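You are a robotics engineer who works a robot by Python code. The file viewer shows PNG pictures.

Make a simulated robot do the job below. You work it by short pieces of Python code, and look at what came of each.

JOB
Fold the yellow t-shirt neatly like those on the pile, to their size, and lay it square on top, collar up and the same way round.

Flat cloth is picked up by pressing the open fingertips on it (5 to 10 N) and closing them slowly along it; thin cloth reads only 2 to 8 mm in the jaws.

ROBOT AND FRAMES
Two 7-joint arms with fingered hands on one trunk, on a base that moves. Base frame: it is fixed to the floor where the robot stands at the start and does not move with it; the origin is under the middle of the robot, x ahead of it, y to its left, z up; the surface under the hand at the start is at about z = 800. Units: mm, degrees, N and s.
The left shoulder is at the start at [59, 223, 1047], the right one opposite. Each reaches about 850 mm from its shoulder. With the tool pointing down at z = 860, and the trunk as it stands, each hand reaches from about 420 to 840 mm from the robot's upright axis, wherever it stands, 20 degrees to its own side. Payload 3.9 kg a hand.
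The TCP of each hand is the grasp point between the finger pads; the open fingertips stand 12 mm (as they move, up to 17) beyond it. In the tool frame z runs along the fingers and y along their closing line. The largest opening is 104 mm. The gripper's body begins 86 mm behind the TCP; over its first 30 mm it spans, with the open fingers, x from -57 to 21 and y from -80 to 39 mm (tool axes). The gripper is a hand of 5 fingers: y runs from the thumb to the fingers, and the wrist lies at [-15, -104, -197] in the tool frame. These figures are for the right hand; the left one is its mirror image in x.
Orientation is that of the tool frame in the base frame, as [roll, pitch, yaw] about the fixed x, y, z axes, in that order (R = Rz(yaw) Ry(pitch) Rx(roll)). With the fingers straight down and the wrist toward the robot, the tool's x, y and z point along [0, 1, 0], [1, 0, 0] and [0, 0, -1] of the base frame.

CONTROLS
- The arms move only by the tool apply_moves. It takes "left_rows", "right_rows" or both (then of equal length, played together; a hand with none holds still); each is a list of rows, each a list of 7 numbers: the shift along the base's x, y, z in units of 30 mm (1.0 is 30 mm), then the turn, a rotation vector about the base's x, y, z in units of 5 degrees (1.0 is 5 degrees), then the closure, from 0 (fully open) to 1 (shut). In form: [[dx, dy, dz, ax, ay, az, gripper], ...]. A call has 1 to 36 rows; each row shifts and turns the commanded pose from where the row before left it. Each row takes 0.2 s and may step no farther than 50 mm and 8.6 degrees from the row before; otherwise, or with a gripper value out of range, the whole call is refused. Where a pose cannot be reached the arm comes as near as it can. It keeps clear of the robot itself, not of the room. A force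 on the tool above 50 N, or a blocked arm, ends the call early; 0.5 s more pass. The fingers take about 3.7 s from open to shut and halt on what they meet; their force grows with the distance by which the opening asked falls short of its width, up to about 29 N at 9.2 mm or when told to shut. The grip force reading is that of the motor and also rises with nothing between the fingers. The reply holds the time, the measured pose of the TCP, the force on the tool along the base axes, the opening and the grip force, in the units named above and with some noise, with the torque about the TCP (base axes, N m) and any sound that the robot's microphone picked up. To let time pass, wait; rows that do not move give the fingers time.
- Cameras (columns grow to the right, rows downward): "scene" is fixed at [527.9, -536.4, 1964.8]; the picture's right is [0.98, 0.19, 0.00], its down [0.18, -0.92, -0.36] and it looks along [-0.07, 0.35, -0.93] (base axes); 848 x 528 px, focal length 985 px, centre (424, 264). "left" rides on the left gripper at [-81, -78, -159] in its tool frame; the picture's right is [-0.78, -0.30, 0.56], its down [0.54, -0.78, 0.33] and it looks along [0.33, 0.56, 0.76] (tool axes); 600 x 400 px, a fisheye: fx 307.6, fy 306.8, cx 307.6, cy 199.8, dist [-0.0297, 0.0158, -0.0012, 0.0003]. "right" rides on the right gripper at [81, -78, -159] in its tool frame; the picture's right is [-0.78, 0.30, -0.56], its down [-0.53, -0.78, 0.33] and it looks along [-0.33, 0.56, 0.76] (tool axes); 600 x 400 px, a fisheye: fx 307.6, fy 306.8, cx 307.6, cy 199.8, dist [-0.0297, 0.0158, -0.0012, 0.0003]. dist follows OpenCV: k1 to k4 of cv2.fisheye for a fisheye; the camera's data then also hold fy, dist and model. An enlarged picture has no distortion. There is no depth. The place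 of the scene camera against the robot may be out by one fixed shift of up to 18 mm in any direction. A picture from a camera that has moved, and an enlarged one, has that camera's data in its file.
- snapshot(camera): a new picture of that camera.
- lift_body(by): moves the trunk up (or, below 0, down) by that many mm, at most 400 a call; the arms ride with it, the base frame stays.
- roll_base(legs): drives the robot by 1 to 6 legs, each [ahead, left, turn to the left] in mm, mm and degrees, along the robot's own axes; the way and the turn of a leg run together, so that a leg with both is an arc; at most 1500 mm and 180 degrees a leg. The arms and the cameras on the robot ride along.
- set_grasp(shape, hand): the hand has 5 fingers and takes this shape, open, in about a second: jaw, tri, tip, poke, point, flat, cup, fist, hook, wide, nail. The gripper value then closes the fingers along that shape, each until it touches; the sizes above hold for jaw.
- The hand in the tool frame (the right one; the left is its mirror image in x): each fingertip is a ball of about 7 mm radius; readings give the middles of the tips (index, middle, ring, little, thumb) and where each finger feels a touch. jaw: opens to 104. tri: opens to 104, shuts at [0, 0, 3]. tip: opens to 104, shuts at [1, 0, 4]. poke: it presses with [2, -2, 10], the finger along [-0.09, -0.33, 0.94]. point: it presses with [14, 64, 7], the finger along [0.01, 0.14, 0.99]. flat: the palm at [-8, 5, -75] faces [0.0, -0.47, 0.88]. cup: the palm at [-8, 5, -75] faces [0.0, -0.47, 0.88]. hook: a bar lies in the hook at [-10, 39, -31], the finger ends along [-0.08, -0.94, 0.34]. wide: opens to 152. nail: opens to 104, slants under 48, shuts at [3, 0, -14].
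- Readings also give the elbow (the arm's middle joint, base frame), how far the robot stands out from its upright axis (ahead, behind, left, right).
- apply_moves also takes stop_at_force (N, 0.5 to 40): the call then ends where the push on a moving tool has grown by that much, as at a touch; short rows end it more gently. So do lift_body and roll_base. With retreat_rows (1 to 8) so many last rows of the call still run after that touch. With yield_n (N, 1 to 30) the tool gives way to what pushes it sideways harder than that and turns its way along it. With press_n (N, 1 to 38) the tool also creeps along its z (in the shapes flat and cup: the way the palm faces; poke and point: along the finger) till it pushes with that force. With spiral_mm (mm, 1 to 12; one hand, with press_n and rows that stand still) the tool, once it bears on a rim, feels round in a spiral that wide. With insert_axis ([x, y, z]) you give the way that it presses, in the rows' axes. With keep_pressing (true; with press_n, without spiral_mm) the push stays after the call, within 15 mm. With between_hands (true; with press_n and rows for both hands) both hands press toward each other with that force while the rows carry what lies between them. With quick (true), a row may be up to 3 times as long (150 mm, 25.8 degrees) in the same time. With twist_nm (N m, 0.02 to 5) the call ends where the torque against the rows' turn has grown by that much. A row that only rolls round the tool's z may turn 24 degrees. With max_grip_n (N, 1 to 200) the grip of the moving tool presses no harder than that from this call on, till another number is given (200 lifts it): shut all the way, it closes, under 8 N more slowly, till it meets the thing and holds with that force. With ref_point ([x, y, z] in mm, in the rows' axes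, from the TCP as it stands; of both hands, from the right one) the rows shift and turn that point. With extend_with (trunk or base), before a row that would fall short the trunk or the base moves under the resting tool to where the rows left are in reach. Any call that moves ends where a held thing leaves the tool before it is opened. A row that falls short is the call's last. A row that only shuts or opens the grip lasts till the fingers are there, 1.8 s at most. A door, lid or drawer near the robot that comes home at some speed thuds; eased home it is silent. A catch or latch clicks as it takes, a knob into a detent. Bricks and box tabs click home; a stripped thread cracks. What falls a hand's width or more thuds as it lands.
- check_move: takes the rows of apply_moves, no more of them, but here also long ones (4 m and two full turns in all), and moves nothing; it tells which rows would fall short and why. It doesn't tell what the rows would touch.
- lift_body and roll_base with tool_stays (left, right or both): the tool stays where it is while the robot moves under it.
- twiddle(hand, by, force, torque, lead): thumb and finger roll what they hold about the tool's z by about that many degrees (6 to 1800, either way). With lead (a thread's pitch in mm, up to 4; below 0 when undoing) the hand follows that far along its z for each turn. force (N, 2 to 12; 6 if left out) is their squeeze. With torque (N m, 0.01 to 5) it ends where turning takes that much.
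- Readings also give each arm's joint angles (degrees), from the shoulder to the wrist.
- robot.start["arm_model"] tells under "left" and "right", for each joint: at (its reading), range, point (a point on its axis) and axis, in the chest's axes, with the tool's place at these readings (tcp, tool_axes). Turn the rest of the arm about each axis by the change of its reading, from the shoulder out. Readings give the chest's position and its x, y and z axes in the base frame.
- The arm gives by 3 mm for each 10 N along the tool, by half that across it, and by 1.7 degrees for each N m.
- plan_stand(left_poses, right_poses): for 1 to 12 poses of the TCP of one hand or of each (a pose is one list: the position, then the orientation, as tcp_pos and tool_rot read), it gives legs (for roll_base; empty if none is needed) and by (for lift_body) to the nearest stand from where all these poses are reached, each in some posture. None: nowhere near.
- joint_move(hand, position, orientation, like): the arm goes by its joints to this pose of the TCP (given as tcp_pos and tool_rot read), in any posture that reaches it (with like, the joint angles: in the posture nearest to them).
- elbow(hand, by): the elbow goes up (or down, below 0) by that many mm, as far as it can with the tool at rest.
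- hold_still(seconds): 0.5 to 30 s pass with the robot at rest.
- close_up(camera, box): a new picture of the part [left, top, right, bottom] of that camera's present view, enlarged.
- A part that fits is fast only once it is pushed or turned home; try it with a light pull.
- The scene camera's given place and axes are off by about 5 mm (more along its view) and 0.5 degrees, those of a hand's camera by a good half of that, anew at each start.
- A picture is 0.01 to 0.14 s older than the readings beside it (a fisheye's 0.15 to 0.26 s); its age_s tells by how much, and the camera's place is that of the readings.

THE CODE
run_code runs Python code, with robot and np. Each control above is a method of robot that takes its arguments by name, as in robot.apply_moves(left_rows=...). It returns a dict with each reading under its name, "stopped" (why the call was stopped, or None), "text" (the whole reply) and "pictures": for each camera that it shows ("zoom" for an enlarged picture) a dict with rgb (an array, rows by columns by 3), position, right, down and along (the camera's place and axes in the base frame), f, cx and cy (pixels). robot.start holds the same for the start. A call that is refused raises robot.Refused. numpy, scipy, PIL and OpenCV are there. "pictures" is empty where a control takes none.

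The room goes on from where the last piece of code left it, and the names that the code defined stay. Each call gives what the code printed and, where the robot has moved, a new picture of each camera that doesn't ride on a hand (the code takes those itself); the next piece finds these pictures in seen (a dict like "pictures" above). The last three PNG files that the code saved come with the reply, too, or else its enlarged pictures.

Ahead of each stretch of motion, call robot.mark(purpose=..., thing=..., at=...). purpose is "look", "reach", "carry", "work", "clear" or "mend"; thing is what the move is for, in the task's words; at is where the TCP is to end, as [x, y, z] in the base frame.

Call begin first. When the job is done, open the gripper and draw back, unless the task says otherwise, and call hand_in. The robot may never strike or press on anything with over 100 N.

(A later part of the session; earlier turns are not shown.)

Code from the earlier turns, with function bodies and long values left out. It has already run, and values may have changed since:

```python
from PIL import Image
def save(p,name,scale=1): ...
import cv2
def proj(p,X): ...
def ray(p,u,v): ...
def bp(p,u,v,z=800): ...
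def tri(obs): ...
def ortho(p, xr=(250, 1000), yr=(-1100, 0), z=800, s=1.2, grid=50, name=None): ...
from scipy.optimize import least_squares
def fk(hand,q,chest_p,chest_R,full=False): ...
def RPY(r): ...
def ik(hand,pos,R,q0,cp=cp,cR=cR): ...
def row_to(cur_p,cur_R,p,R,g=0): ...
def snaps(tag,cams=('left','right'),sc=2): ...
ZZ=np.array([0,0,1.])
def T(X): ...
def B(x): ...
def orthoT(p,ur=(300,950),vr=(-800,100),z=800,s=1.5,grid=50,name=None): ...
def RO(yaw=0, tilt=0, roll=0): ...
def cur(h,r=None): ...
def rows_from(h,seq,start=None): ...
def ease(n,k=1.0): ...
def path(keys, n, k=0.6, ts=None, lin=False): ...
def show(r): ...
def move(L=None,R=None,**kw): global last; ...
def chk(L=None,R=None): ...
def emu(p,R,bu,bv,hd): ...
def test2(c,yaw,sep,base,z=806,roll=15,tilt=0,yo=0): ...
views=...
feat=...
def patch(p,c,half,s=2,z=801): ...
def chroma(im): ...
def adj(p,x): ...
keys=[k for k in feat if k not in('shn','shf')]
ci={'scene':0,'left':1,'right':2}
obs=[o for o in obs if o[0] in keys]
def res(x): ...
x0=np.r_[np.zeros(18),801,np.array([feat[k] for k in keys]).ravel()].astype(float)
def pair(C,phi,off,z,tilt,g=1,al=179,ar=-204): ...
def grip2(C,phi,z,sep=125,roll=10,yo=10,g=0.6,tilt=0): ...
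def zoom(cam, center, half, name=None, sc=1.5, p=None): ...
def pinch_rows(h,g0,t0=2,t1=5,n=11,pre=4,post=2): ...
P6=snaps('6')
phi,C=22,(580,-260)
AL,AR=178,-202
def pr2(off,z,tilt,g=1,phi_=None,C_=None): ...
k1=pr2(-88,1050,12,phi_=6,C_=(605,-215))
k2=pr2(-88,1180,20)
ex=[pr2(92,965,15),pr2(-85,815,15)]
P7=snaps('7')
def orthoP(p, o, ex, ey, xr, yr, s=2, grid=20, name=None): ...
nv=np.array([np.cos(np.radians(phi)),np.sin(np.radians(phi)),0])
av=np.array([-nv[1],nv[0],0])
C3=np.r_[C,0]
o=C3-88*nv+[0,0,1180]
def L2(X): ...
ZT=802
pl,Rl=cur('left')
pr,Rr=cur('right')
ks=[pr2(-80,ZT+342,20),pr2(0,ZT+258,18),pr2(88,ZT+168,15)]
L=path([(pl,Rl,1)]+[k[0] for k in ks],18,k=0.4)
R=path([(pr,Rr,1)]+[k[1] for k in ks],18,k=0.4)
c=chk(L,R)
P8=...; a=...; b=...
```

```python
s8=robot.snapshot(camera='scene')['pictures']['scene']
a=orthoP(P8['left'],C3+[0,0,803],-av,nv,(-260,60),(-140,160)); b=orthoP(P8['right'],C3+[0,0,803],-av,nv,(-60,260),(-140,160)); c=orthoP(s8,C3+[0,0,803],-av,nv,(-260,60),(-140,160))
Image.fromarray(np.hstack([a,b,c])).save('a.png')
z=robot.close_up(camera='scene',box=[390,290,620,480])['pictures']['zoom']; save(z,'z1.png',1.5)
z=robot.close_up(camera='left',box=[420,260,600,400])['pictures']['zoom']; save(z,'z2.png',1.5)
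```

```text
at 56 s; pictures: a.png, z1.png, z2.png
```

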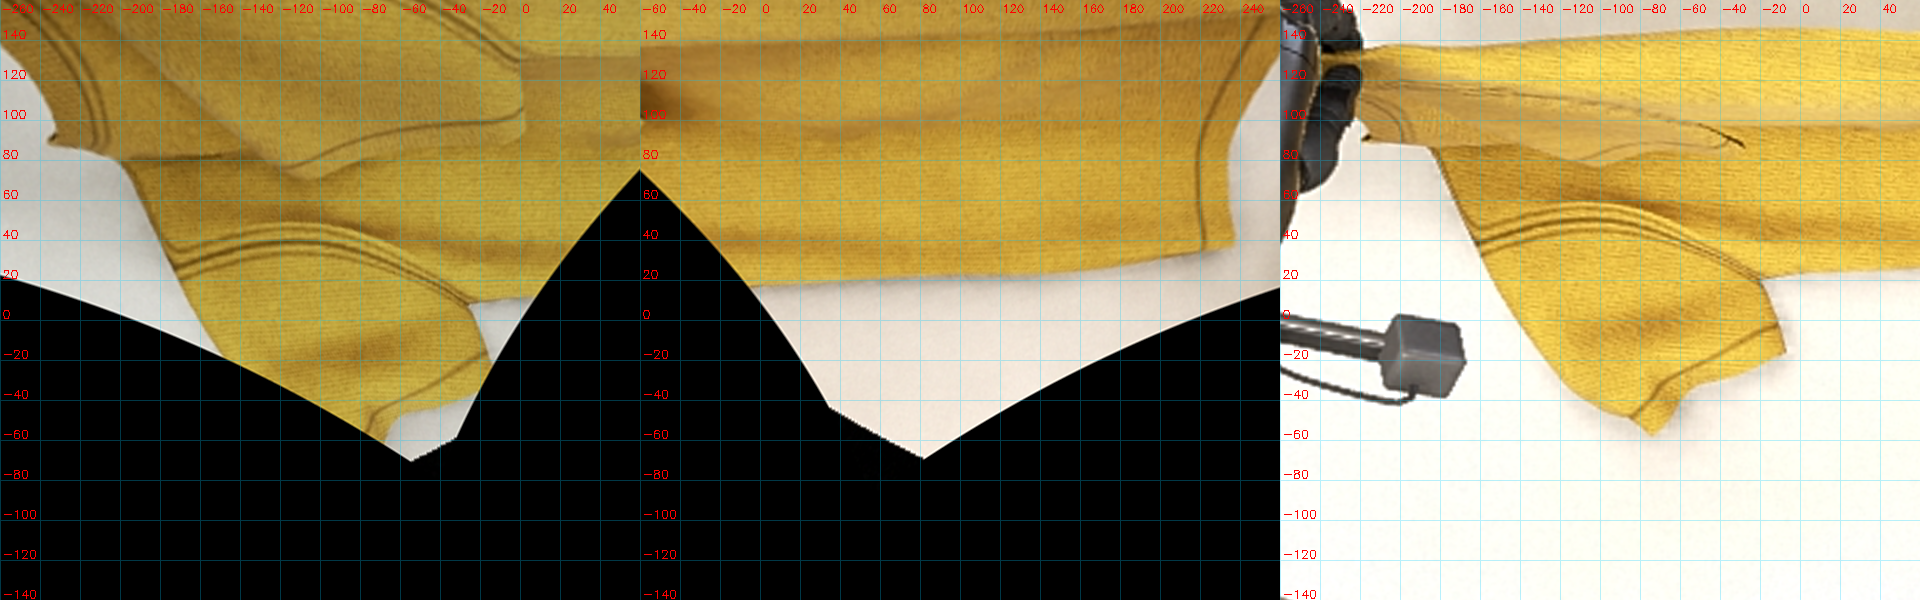

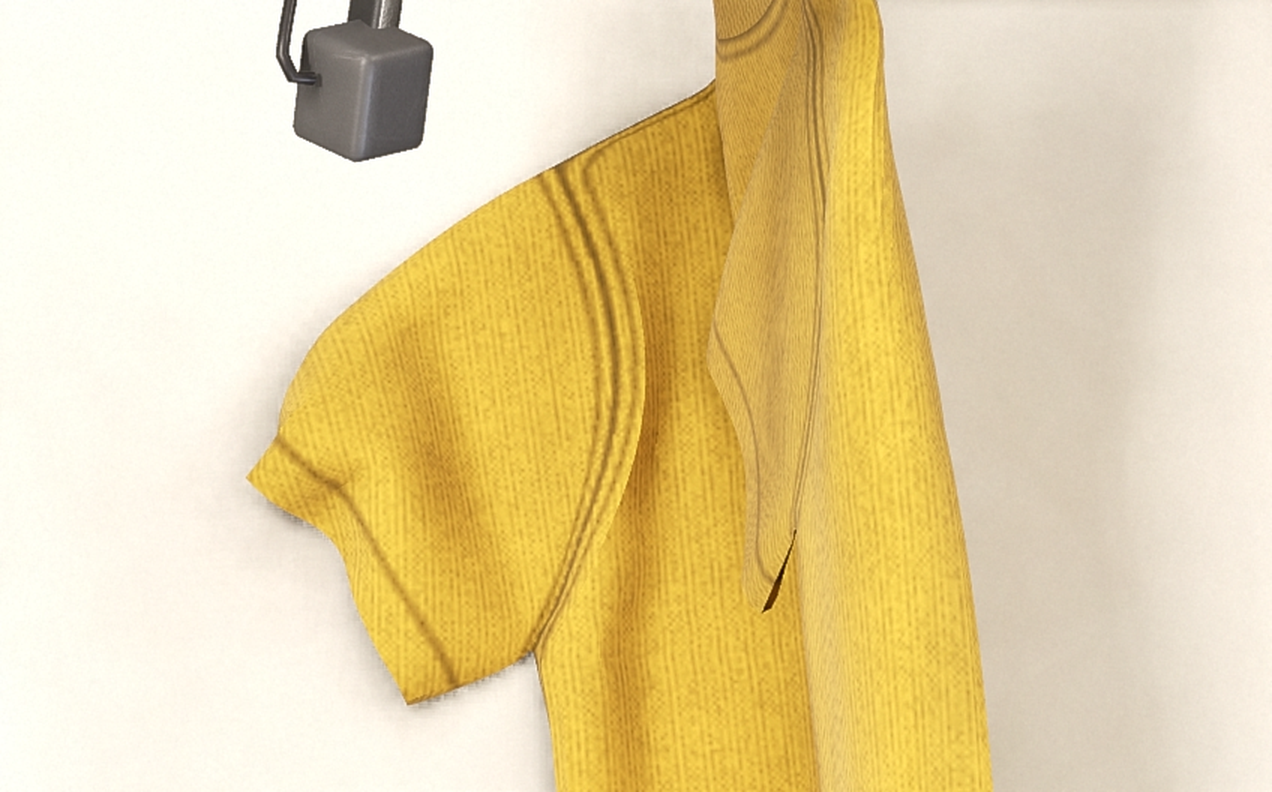

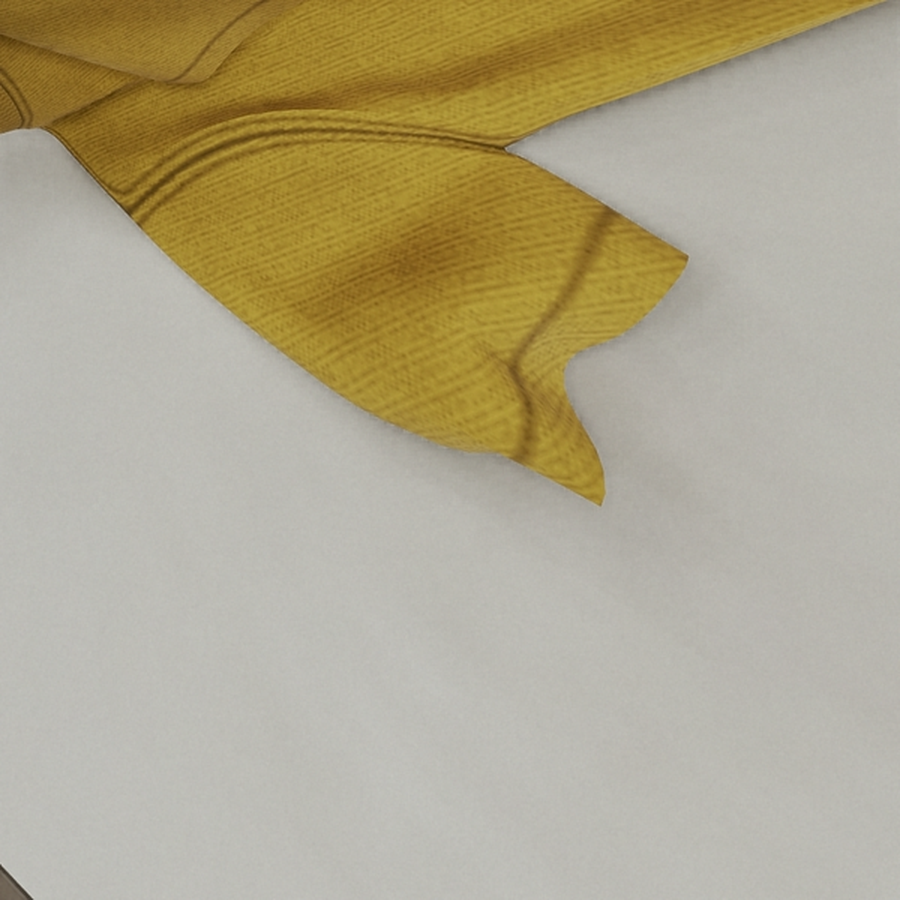

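```python
def res2(x):
    out=[]
    for k,i,uv in obs:
        cam,p=views[i]; q=adj(p,x[6*ci[cam]:6*ci[cam]+6]); j=keys.index(k)
        X=B([x[19+2*j],x[20+2*j],x[18]])
        out+=list((proj(q,X)-uv)/0.5)
    out+=list(x[0:3]/10)+list(x[3:6]/0.5)+list(x[6:9]/2)+list(x[9:12]/0.3)+list(x[12:15]/2)+list(x[15:18]/0.3)+[(x[18]-802)/0.1]
    return np.array(out)
s=least_squares(res2,x0,loss='soft_l1'); print(s.x[:19].round(2),np.sqrt(np.mean(s.fun**2)))
for j,k in enumerate(keys): print(k,feat[k],s.x[19+2*j:21+2*j].round(1))
CAL={c:s.x[6*i:6*i+6] for c,i in ci.items()}
zs=robot.close_up(camera='scene',box=[390,290,620,480])['pictures']['zoom']
zl=robot.close_up(camera='left',box=[420,260,600,400])['pictures']['zoom']
A_=adj(zs,CAL['scene']); B_=adj(zl,CAL['left'])
for nm,a,b in (('tip',(247,478),(602,505)),('cuffbot',(408,704),(688,257)),('armpit',(536,650),(505,148)),('shoulder',(543,175),(135,220)),('stitch_top',(279,438),(518,460)),('stitch_mid',(342,490),(517,368)),('stitch_bot',(456,686),(615,209))):
    X,e=tri([(A_,a[0]/1.5,a[1]/1.5),(B_,b[0]/1.5,b[1]/1.5)]); print(nm,L2(X),e)
print('hem',L2(bp(adj(P8['right'],CAL['right']),445/2,749/2,803)))
```

```text
[-2.87e+00 -1.00e+00 -3.72e+00  1.10e-01 -4.90e-01 -2.10e-01  7.20e+00
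 -1.00e-02  8.16e+00 -1.00e-01  2.90e-01 -7.00e-02 -9.30e-01  1.08e+00
 -3.52e+00 -2.80e-01  3.20e-01  1.20e-01  8.02e+02] 0.827112461648303
nst (354, -94) [355.4 -59.6]
nsb (408, -182) [ 406.1 -183.4]
nap (446, -168) [ 443.8 -169.8]
fst (876, -94) [ 863.2 -106.5]
fsb (820, -180) [ 816.6 -183.5]
fap (781, -167) [ 780.  -170.8]
bt (615, -86) [612.7 -89.5]
kn (563, -157) [ 560.4 -159.7]
kf (666, -157) [ 663.7 -160.1]
cn (559, 20) [557.9  17.9]
cf (668, 20) [667.5  17.8]
hn (446, -431) [ 442.7 -433.4]
hf (780, -429) [ 777.8 -433.8]
tip [-69.3  74.8 811.5] [0.5, 0.5]
cuffbot [-26.9  10.1 802.2] [0.2, 0.2]
armpit [ 10.1  23.7 801.8] [0.1, 0.1]
shoulder [ 21.2 160.6 816. ] [1.0, 1.0]
stitch_top [-59.8  85.6 813.3] [0.3, 0.3]
stitch_mid [-42.5  69.8 812.8] [0.3, 0.3]
stitch_bot [-13.   14.3 803.6] [0.3, 0.3]
hem [  33.5 -238.8  803. ]
at 56 s; pictures: 132_zoom.png, 133_zoom.png
```

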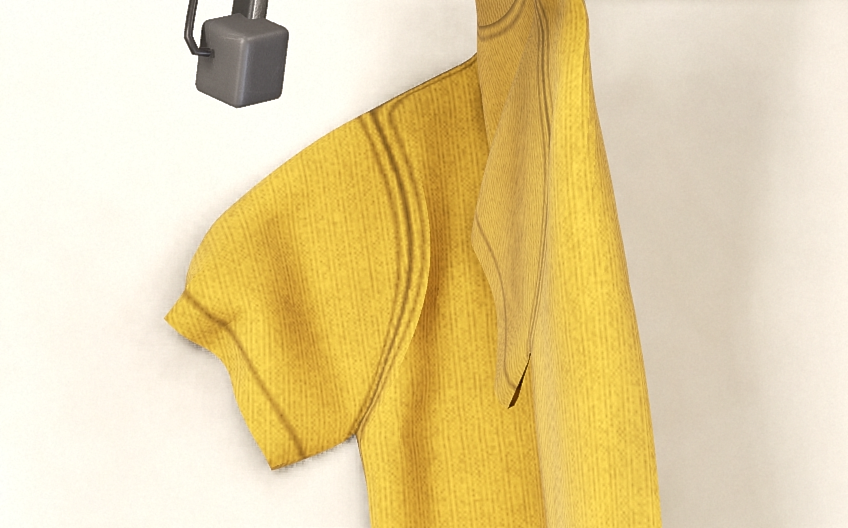

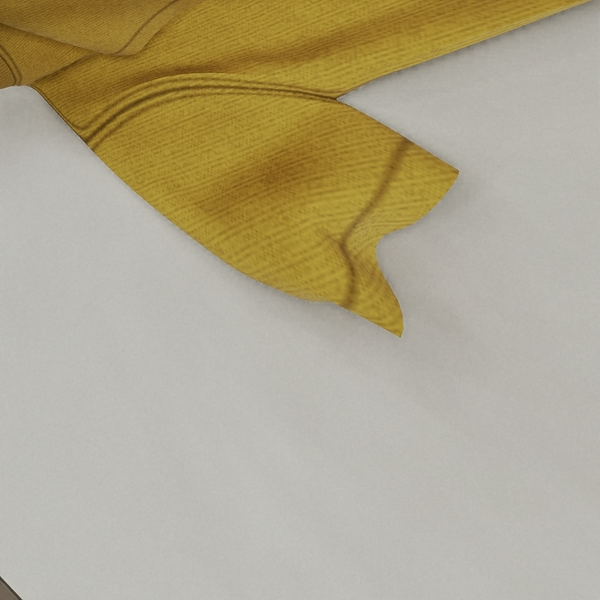

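```python
def pairLR(nl,nr,z,tilt,g=1,aR=AR,dist=380,zr=None):
    PR=C3+nr*nv+aR*av; da=np.sqrt(dist**2-(nl-nr)**2); PL=C3+nl*nv+(aR+da)*av
    ph=phi-np.degrees(np.arctan2(nl-nr,da))
    return (PL+[0,0,z],RO(ph,tilt),g),(PR+[0,0,z if zr is None else zr],RO(ph,tilt),g)
pl,Rl=cur('left'); pr,Rr=cur('right')
k=pairLR(175,112,ZT+165,12,aR=-204)
L=path([(pl,Rl,1),k[0]],8); R=path([(pr,Rr,1),k[1]],8)
c=chk(L,R); print(c)
def look_strip(tag):
    global Q
    Q={c:adj(robot.snapshot(camera=c)['pictures'][c],CAL[c]) for c in ('left','right','scene')}
    a=orthoP(Q['left'],C3+[0,0,803],-av,nv,(-260,60),(-140,200)); b=orthoP(Q['right'],C3+[0,0,803],-av,nv,(-60,260),(-140,200)); c=orthoP(Q['scene'],C3+[0,0,803],-av,nv,(-260,60),(-140,200))
    Image.fromarray(np.hstack([a,b,c])).save(tag+'.png')
if 'every' in c:
    robot.mark(purpose="work",thing="yellow t-shirt",at=B(k[0][0]).tolist())
    move(L,R); look_strip('a')
    z=robot.close_up(camera='scene',box=[400,270,680,490])['pictures']['zoom']; save(z,'z1.png',1.5)
```

```text
right hand would fall short: row 3, 4, 5, 6 (row 3: joint 1, 2 at its end (1 is at the shoulder); short by 4.0 mm and 1.0 degrees; another posture of the arm reaches the last pose; with extend_with the robot looks for a place from which the rows are in reach)
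at 56 s; pictures: scene
```

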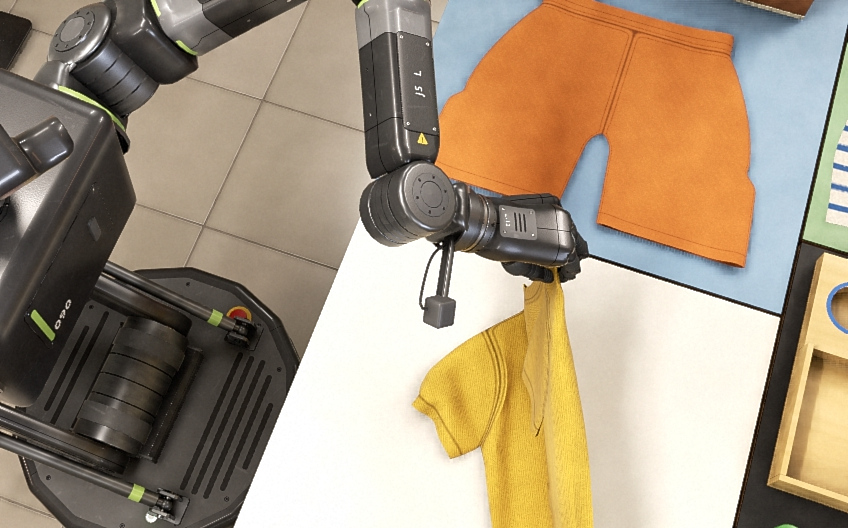

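```python
k=pairLR(172,92,ZT+166,15,aR=-206)
L=path([(pl,Rl,1),k[0]],8); R=path([(pr,Rr,1),(k[1][0],RO(20,15),1)],8)
c=chk(L,R); print(c)
if 'every' in c:
    robot.mark(purpose="work",thing="yellow t-shirt",at=B(k[0][0]).tolist())
    move(L,R); look_strip('a')
    z=robot.close_up(camera='scene',box=[400,270,680,490])['pictures']['zoom']; save(z,'z1.png',1.5)
```

```text
every row is in reach
t 57.8 stopped None
left T [677.6 -41.4 967.6] rot [164.8, -0.3, 92.1] F [-0.1 -1.4 -0.3] M [ 0.03 -0.04  0.03] w 3.0 gf 28.8
   tips [[-1.9, 12.9, 3.8], [11.3, 8.8, 3.9], [26.7, 4.0, 1.1], [41.8, 6.4, -11.3], [-1.3, -2.2, 1.6]] q [123.1, 36.3, -108.8, 90.8, 58.3, -64.5, 74.8]
right T [ 743.1 -416.5  967.7] rot [165.2, -0.1, 102.0] F [-0.4  1.5 -0.1] M [-0.06  0.   -0.07] w 3.7 gf 29.5
   tips [[4.9, 14.1, 4.5], [-10.7, 12.0, 4.0], [-28.9, 4.5, -0.3], [-42.8, 7.0, -12.2], [0.2, 2.8, -1.8]] q [-63.9, 146.5, 76.1, 66.1, 90.9, -40.5, 17.0]
  > left joints allow a turn about the tool's z of: [120.0, -110.0]
  > right joints allow a turn about the tool's z of: [10.0, -10.0]
at 58 s; pictures: scene, a.png, z1.png
```

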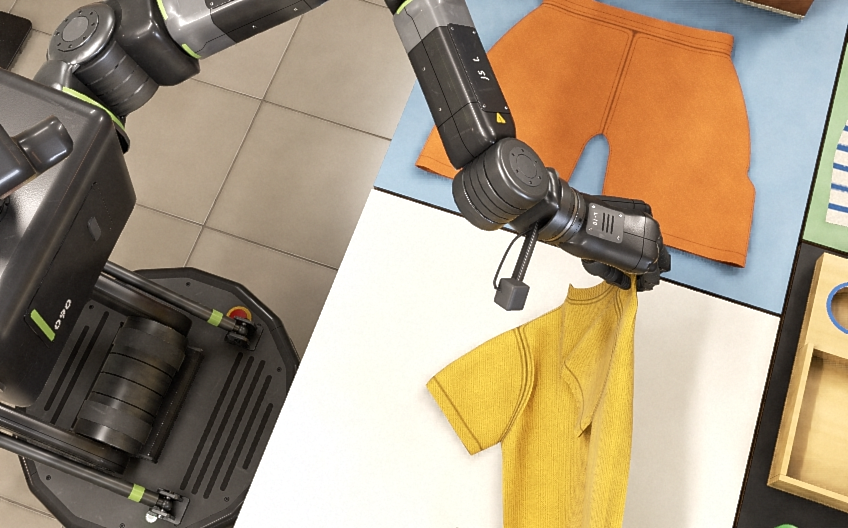

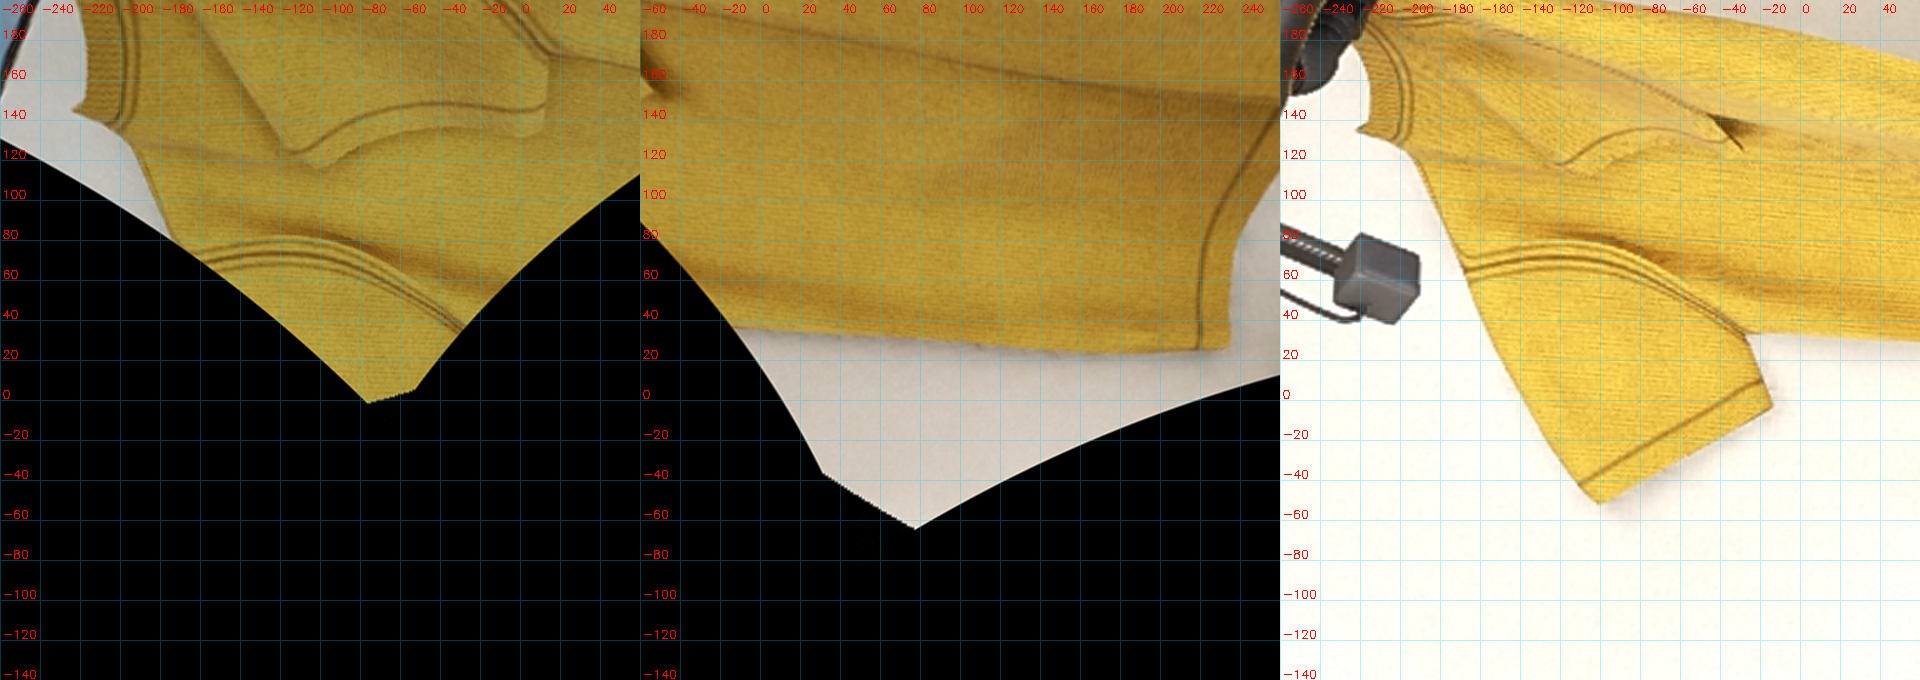

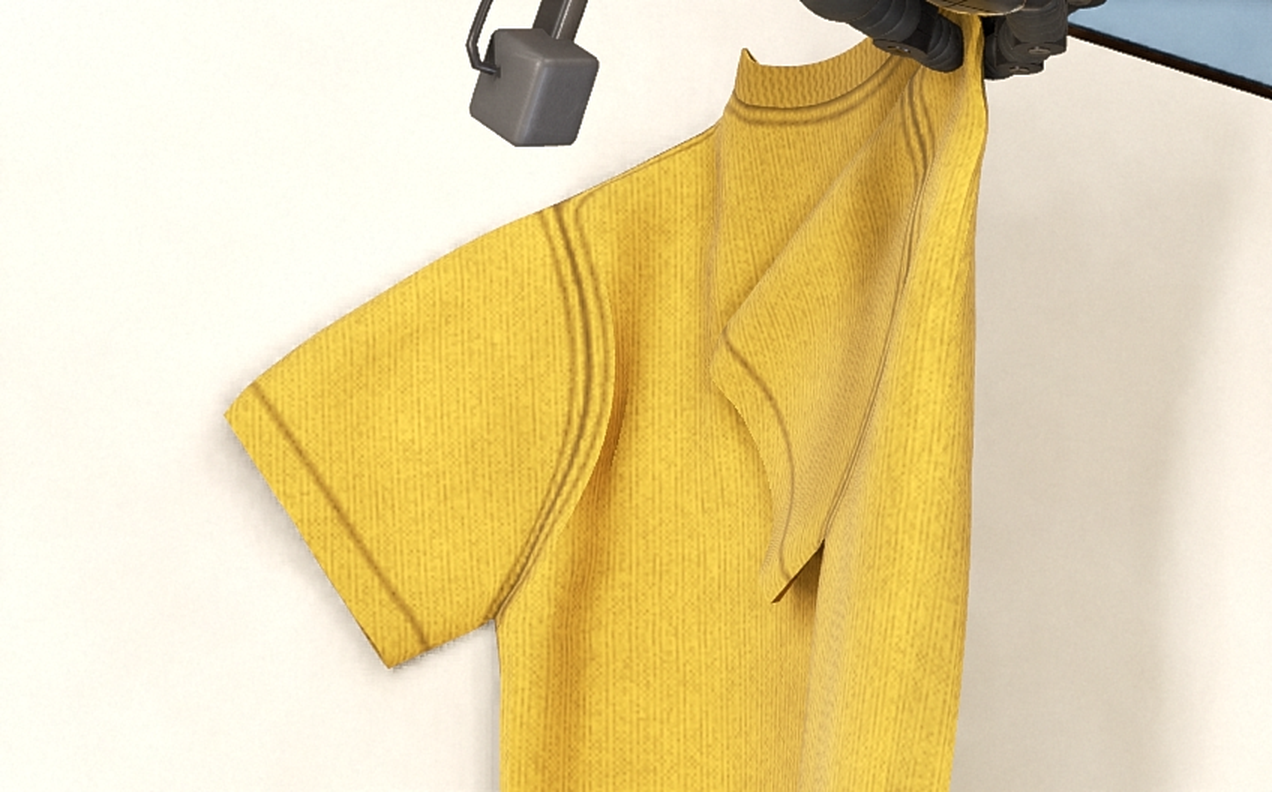

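```python
pl,Rl=cur('left'); pr,Rr=cur('right')
k1=pairLR(100,84,ZT+160,15,aR=-204); k2=pairLR(10,-2,ZT+72,22,aR=-203); k3=pairLR(-50,-61,ZT+16,30,aR=-203)
ts=[0,0.33,1]
L=path([(pl,Rl,1),k1[0],k2[0]],14,k=0.4,ts=ts); R=path([(pr,Rr,1),k1[1],k2[1]],14,k=0.4,ts=ts)
print([round(np.linalg.norm(a[0]-b[0])) for a,b in zip(L,R)])
c=chk(L+[k3[0]],R+[k3[1]]); print(c)
if 'every' in c:
    robot.mark(purpose="work",thing="yellow t-shirt",at=B(k3[0][0]).tolist())
    move(L,R); look_strip('a')
    z=robot.close_up(camera='scene',box=[380,270,700,528])['pictures']['zoom']; save(z,'z1.png',1.5)
    Image.fromarray(np.hstack([Q['left']['rgb'],Q['right']['rgb']])).resize((1800,600),Image.LANCZOS).save('z2.png')
```

```text
[380, 380, 380, 380, 380, 380, 380, 381, 381, 381, 381, 381, 380, 380]
every row is in reach
t 61.4 stopped None
left T [522.9 -92.8 874.3] rot [158.1, -0.1, 101.7] F [-0.  -1.3 -0.2] M [ 0.02 -0.04  0.03] w 3.0 gf 29.1
   tips [[-1.9, 12.9, 3.8], [11.3, 8.8, 3.9], [26.7, 4.0, 1.1], [41.8, 6.4, -11.3], [-1.3, -2.2, 1.6]] q [119.4, 31.1, -117.1, 126.1, 40.5, -93.8, 119.8]
right T [ 653.8 -449.7  874.6] rot [158.0, -0.1, 101.6] F [-0.4  1.5  0. ] M [-0.07  0.03 -0.07] w 3.7 gf 29.2
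   tips [[4.9, 14.1, 4.5], [-10.7, 12.0, 4.0], [-28.9, 4.5, -0.3], [-42.8, 7.0, -12.2], [0.2, 3.1, -0.2]] q [-57.5, 130.4, 52.9, 98.5, 43.8, -22.3, 68.4]
  > left joints allow a turn about the tool's z of: [80.0, -60.0]
  > right joints allow a turn about the tool's z of: [80.0, -90.0]
at 62 s; pictures: scene, a.png, z1.png, z2.png
```

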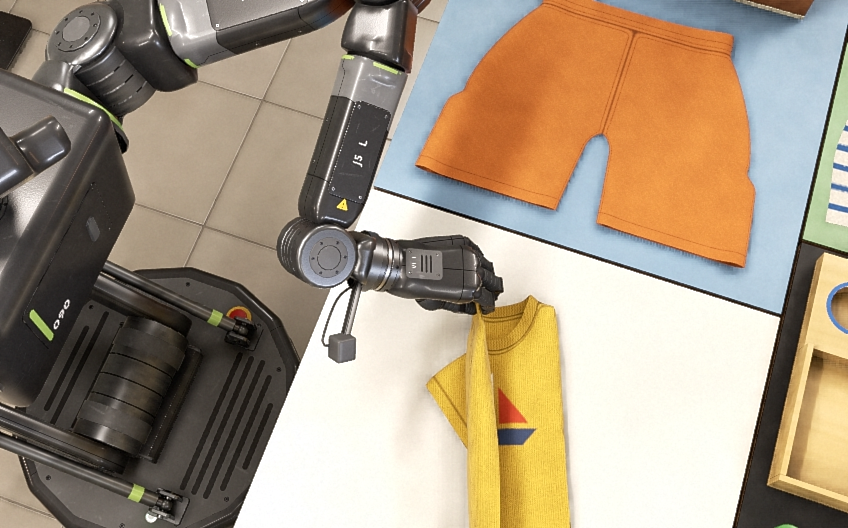

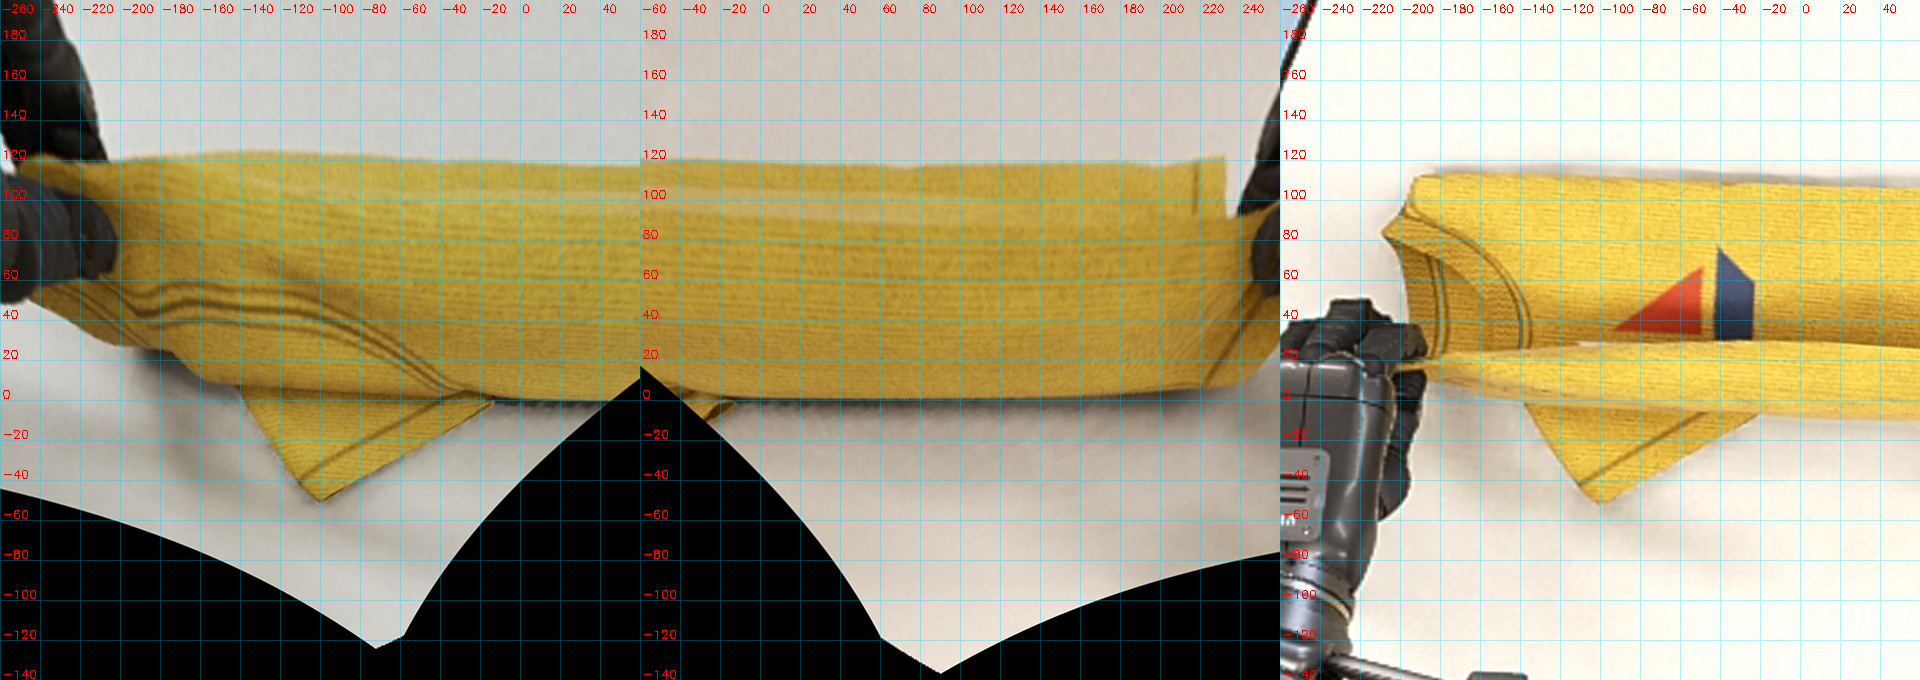

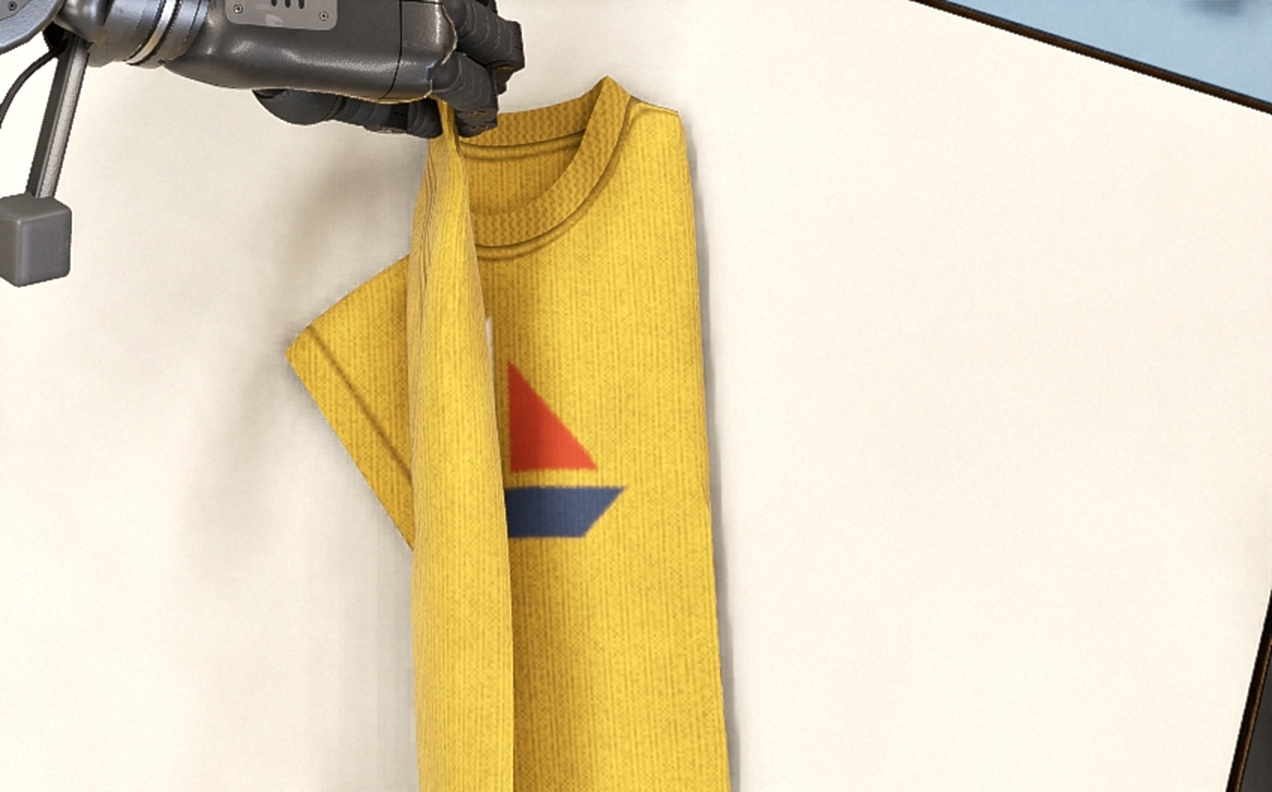

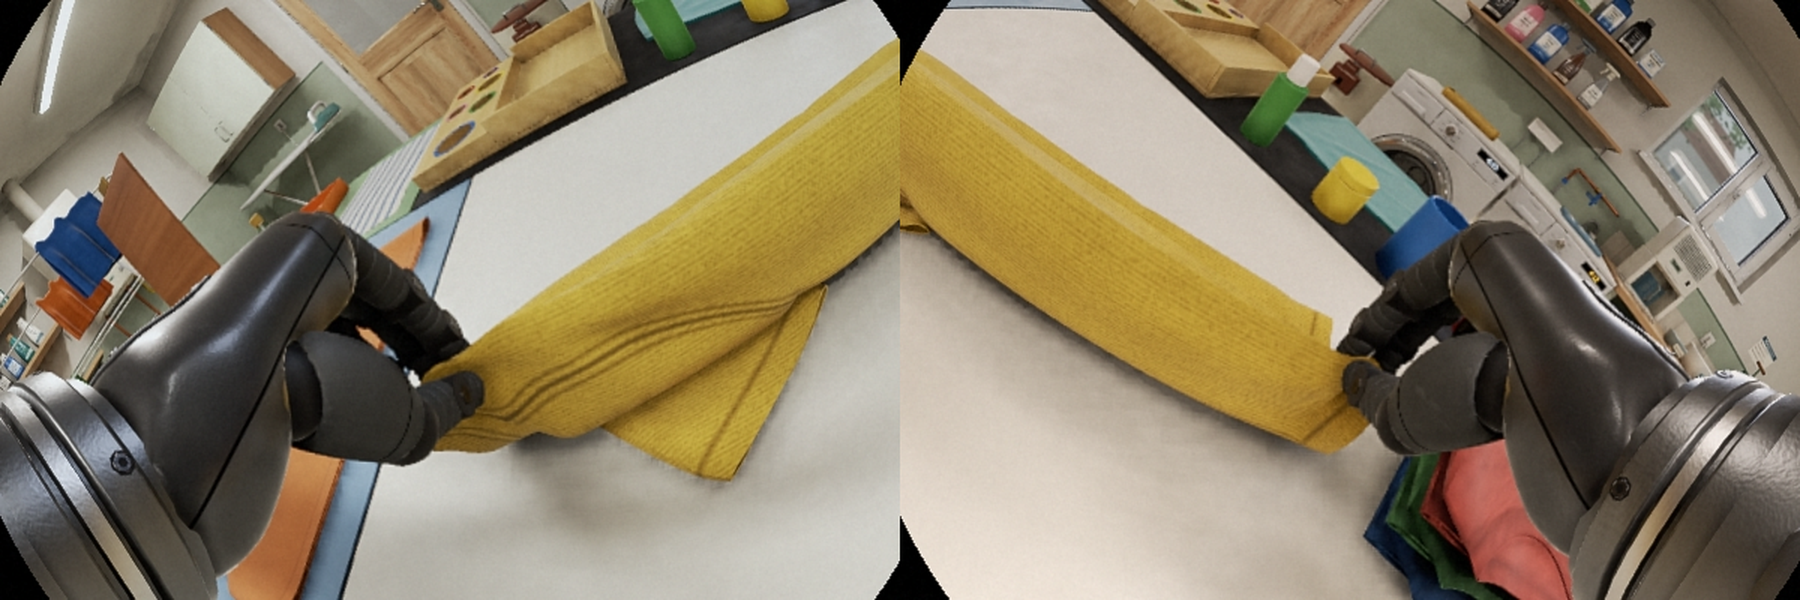

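```python
pl,Rl=cur('left'); pr,Rr=cur('right')
k2=pairLR(-22,-33,ZT+44,27,aR=-203); k3=pairLR(-52,-60,ZT+17,32,aR=-203)
L=path([(pl,Rl,1),k2[0],k3[0]],8,k=0.5); R=path([(pr,Rr,1),k2[1],k3[1]],8,k=0.5)
c=chk(L,R); print(c)
def views3():
    global Q
    look_strip('a')
    z=robot.close_up(camera='scene',box=[380,270,700,528])['pictures']['zoom']; save(z,'z1.png',1.5)
    Image.fromarray(np.hstack([Q['left']['rgb'],Q['right']['rgb']])).resize((1800,600),Image.LANCZOS).save('z2.png')
if 'every' in c:
    move(L,R); views3()
```

```text
every row is in reach
t 63.9 stopped None
left T [ 465.3 -115.9  819.2] rot [147.9, 0.3, 102.6] F [-0.2 -1.3  0. ] M [ 0.02 -0.06  0.04] w 3.0 gf 28.7
   tips [[-1.9, 12.9, 3.8], [11.3, 8.8, 3.9], [26.7, 4.0, 1.1], [41.8, 6.4, -11.3], [-1.3, -2.2, 1.6]] q [108.3, 18.3, -124.5, 132.4, 28.2, -115.0, 138.5]
right T [ 599.8 -470.5  819. ] rot [147.9, 0.1, 102.7] F [-0.1  1.1  0.3] M [-0.04  0.06 -0.03] w 3.3 gf 29.1
   tips [[5.1, 14.3, 5.5], [-10.7, 12.0, 4.0], [-28.9, 4.5, -0.3], [-42.8, 7.0, -12.2], [0.2, 3.1, -0.2]] q [-65.9, 119.0, 49.8, 110.7, -13.8, -25.9, 111.8]
  > left joints allow a turn about the tool's z of: [100.0, -20.0]
  > right joints allow a turn about the tool's z of: [110.0, -20.0]
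at 64 s; pictures: scene, a.png, z1.png, z2.png
```

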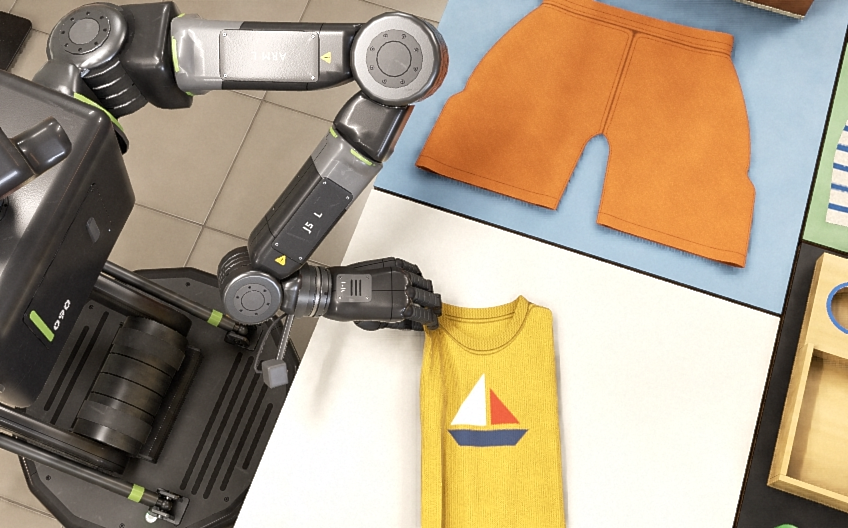

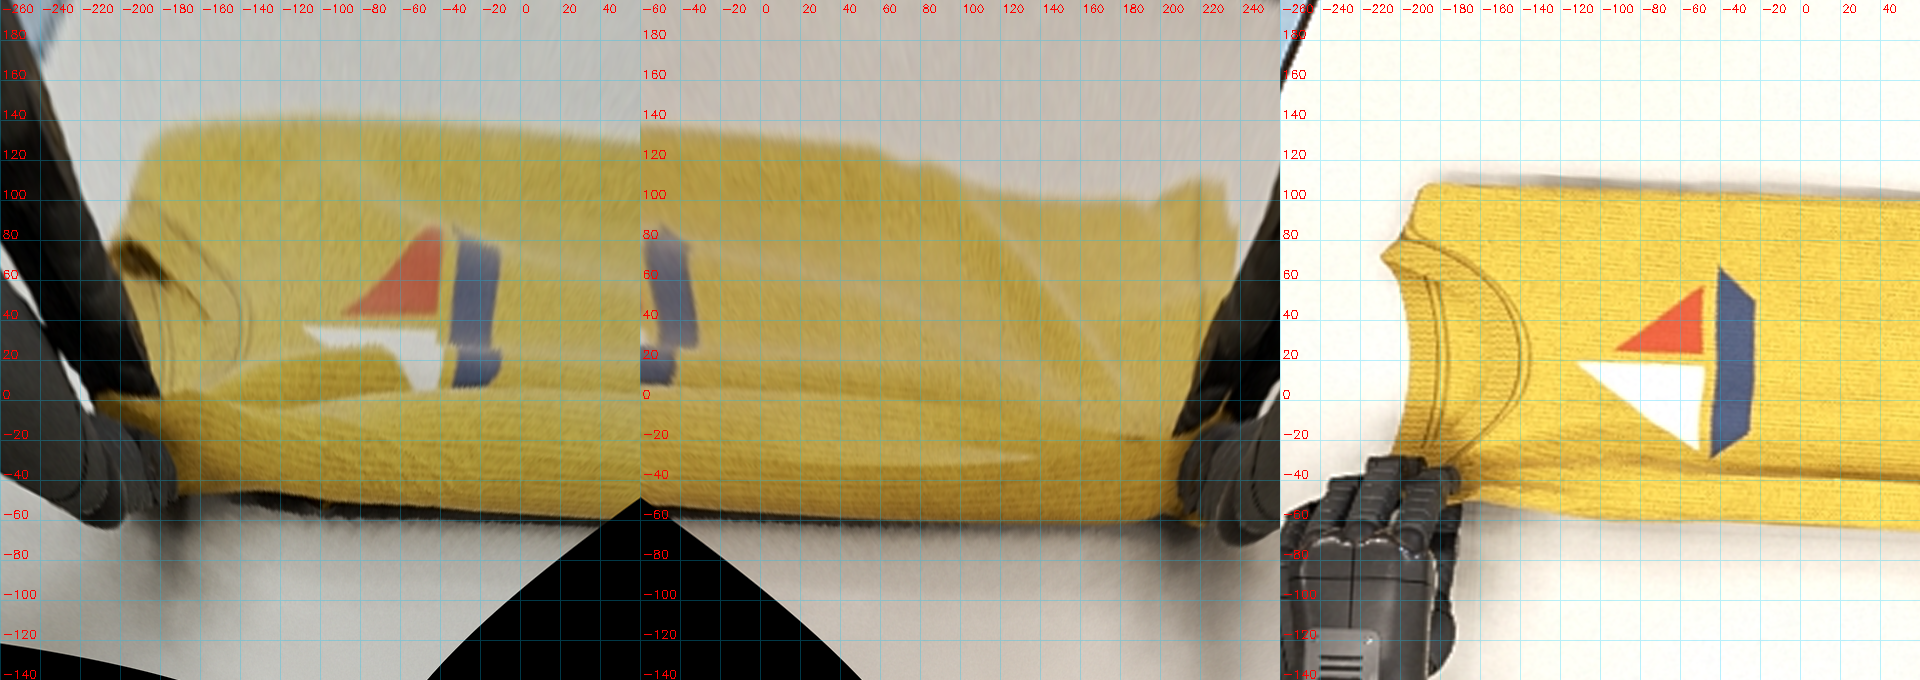

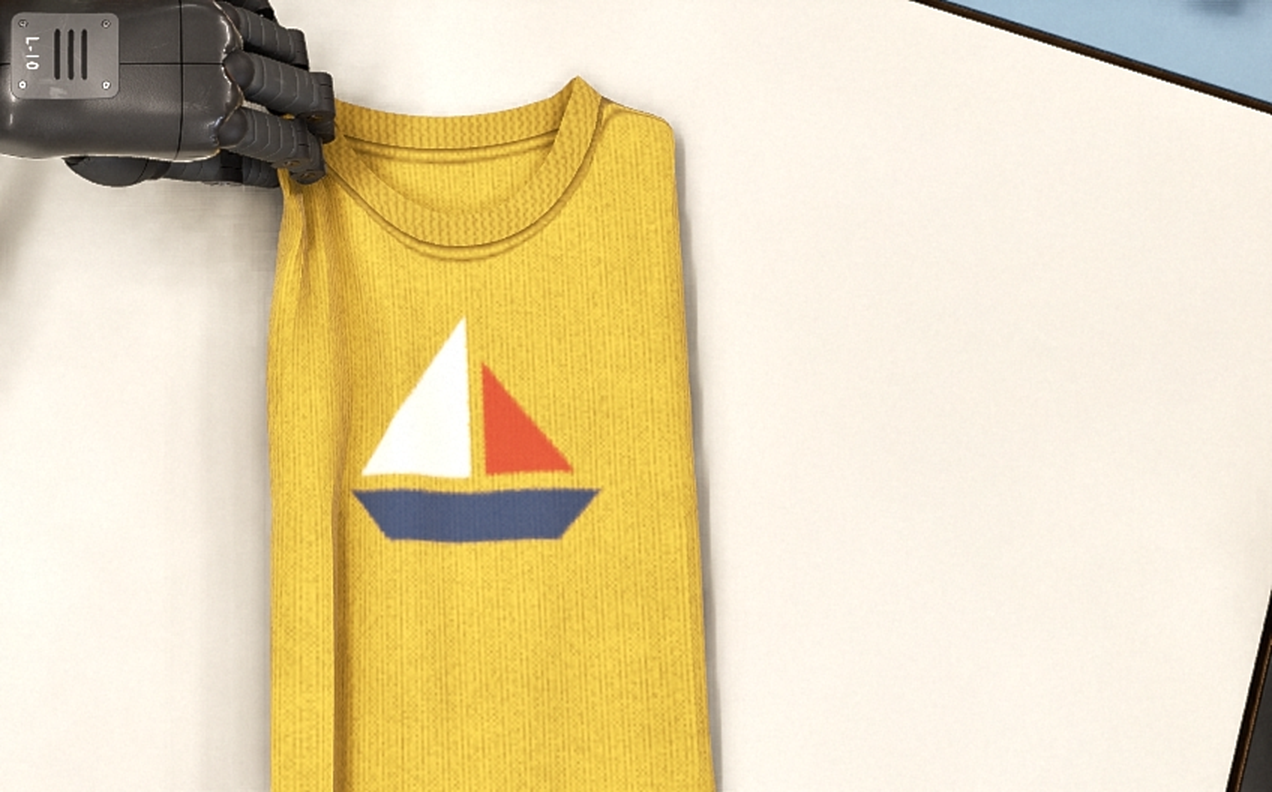

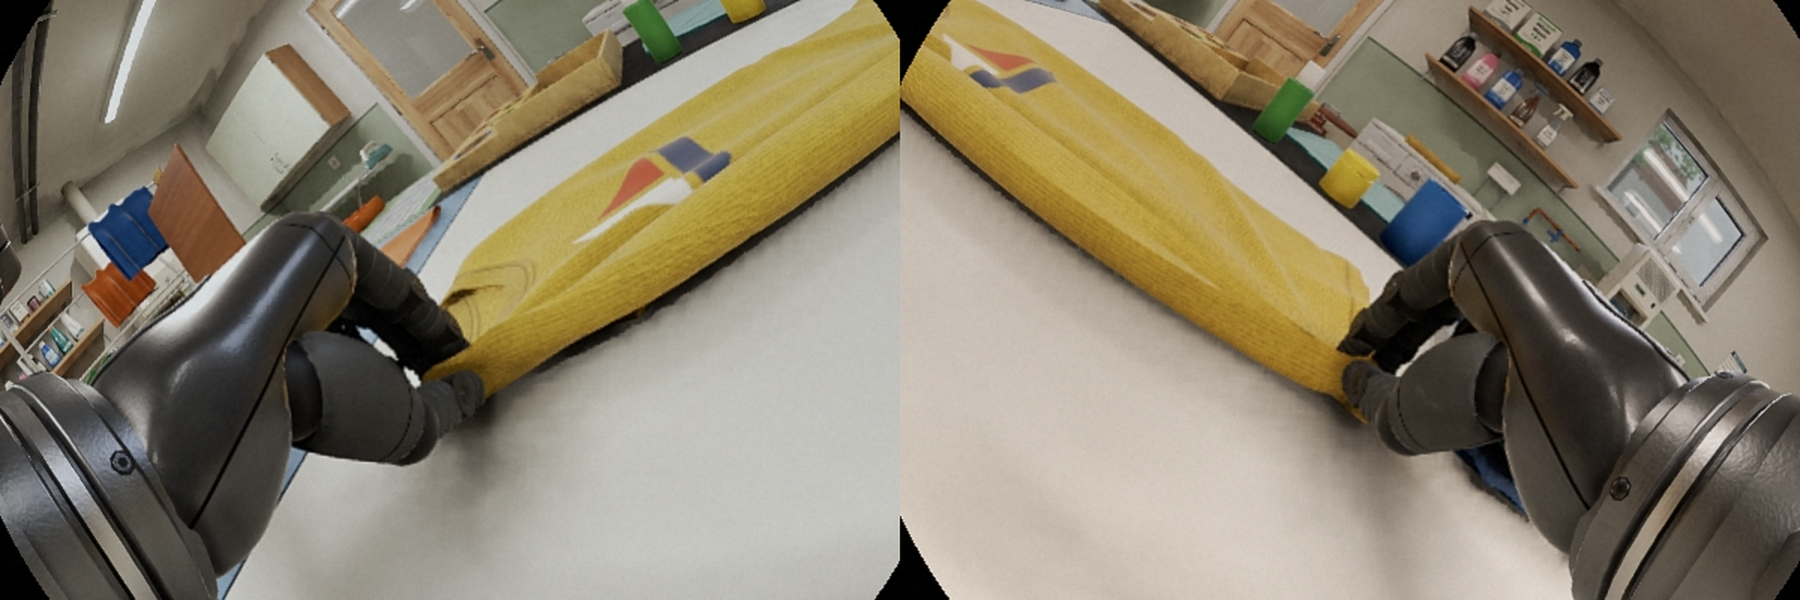

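```python
pl,Rl=cur('left'); pr,Rr=cur('right')
def rel(p,yaw):
    s=[(p+[0,0,1.5*i]-0.5*i*nv,RO(yaw,32-0.5*i),1-0.075*i) for i in range(1,5)]
    s+=[(p+[0,0,7]-3*nv,RO(yaw,30),0.68)]
    return s+path([s[-1],(p+[0,0,35]-14*nv,RO(yaw,24),0.6),(p+[0,0,130]-10*nv,RO(yaw,5),0.5)],8,k=0.5)
L=rel(pl,20.7); R=rel(pr,20.7)
c=chk(L,R); print(c)
if 'every' in c:
    robot.mark(purpose="clear",thing="yellow t-shirt",at=B(L[-1][0]).tolist())
    move(L,R); views3()
```

```text
every row is in reach
t 68.5 stopped None
left T [ 456.3 -118.9  949.4] rot [174.9, 0.0, 102.8] F [-0.1 -0.3 -0.1] M [ 0.03 -0.02  0.01] w 51.4 gf 0.0
   tips [[-6.2, 33.0, 3.8], [10.8, 32.4, 3.7], [27.0, 34.0, -0.6], [43.0, 34.5, -12.3], [-0.2, -34.5, 3.1]] q [130.1, 32.9, -102.6, 126.4, 73.8, -94.5, 111.7]
right T [ 590.5 -474.3  948.9] rot [174.9, -0.2, 102.9] F [-0.2  0.7  0.2] M [-0.1  -0.   -0.06] w 50.7 gf 0.0
   tips [[5.9, 32.3, 3.6], [-10.6, 33.6, 4.3], [-27.8, 33.4, -0.5], [-44.1, 36.0, -12.2], [-1.4, -33.4, 2.5]] q [-34.7, 131.9, 42.7, 99.9, 100.1, -36.5, 25.3]
  > left joints allow a turn about the tool's z of: [260.0, -100.0]
  > right joints allow a turn about the tool's z of: [90.0, -90.0]
at 69 s; pictures: scene, a.png, z1.png, z2.png
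```

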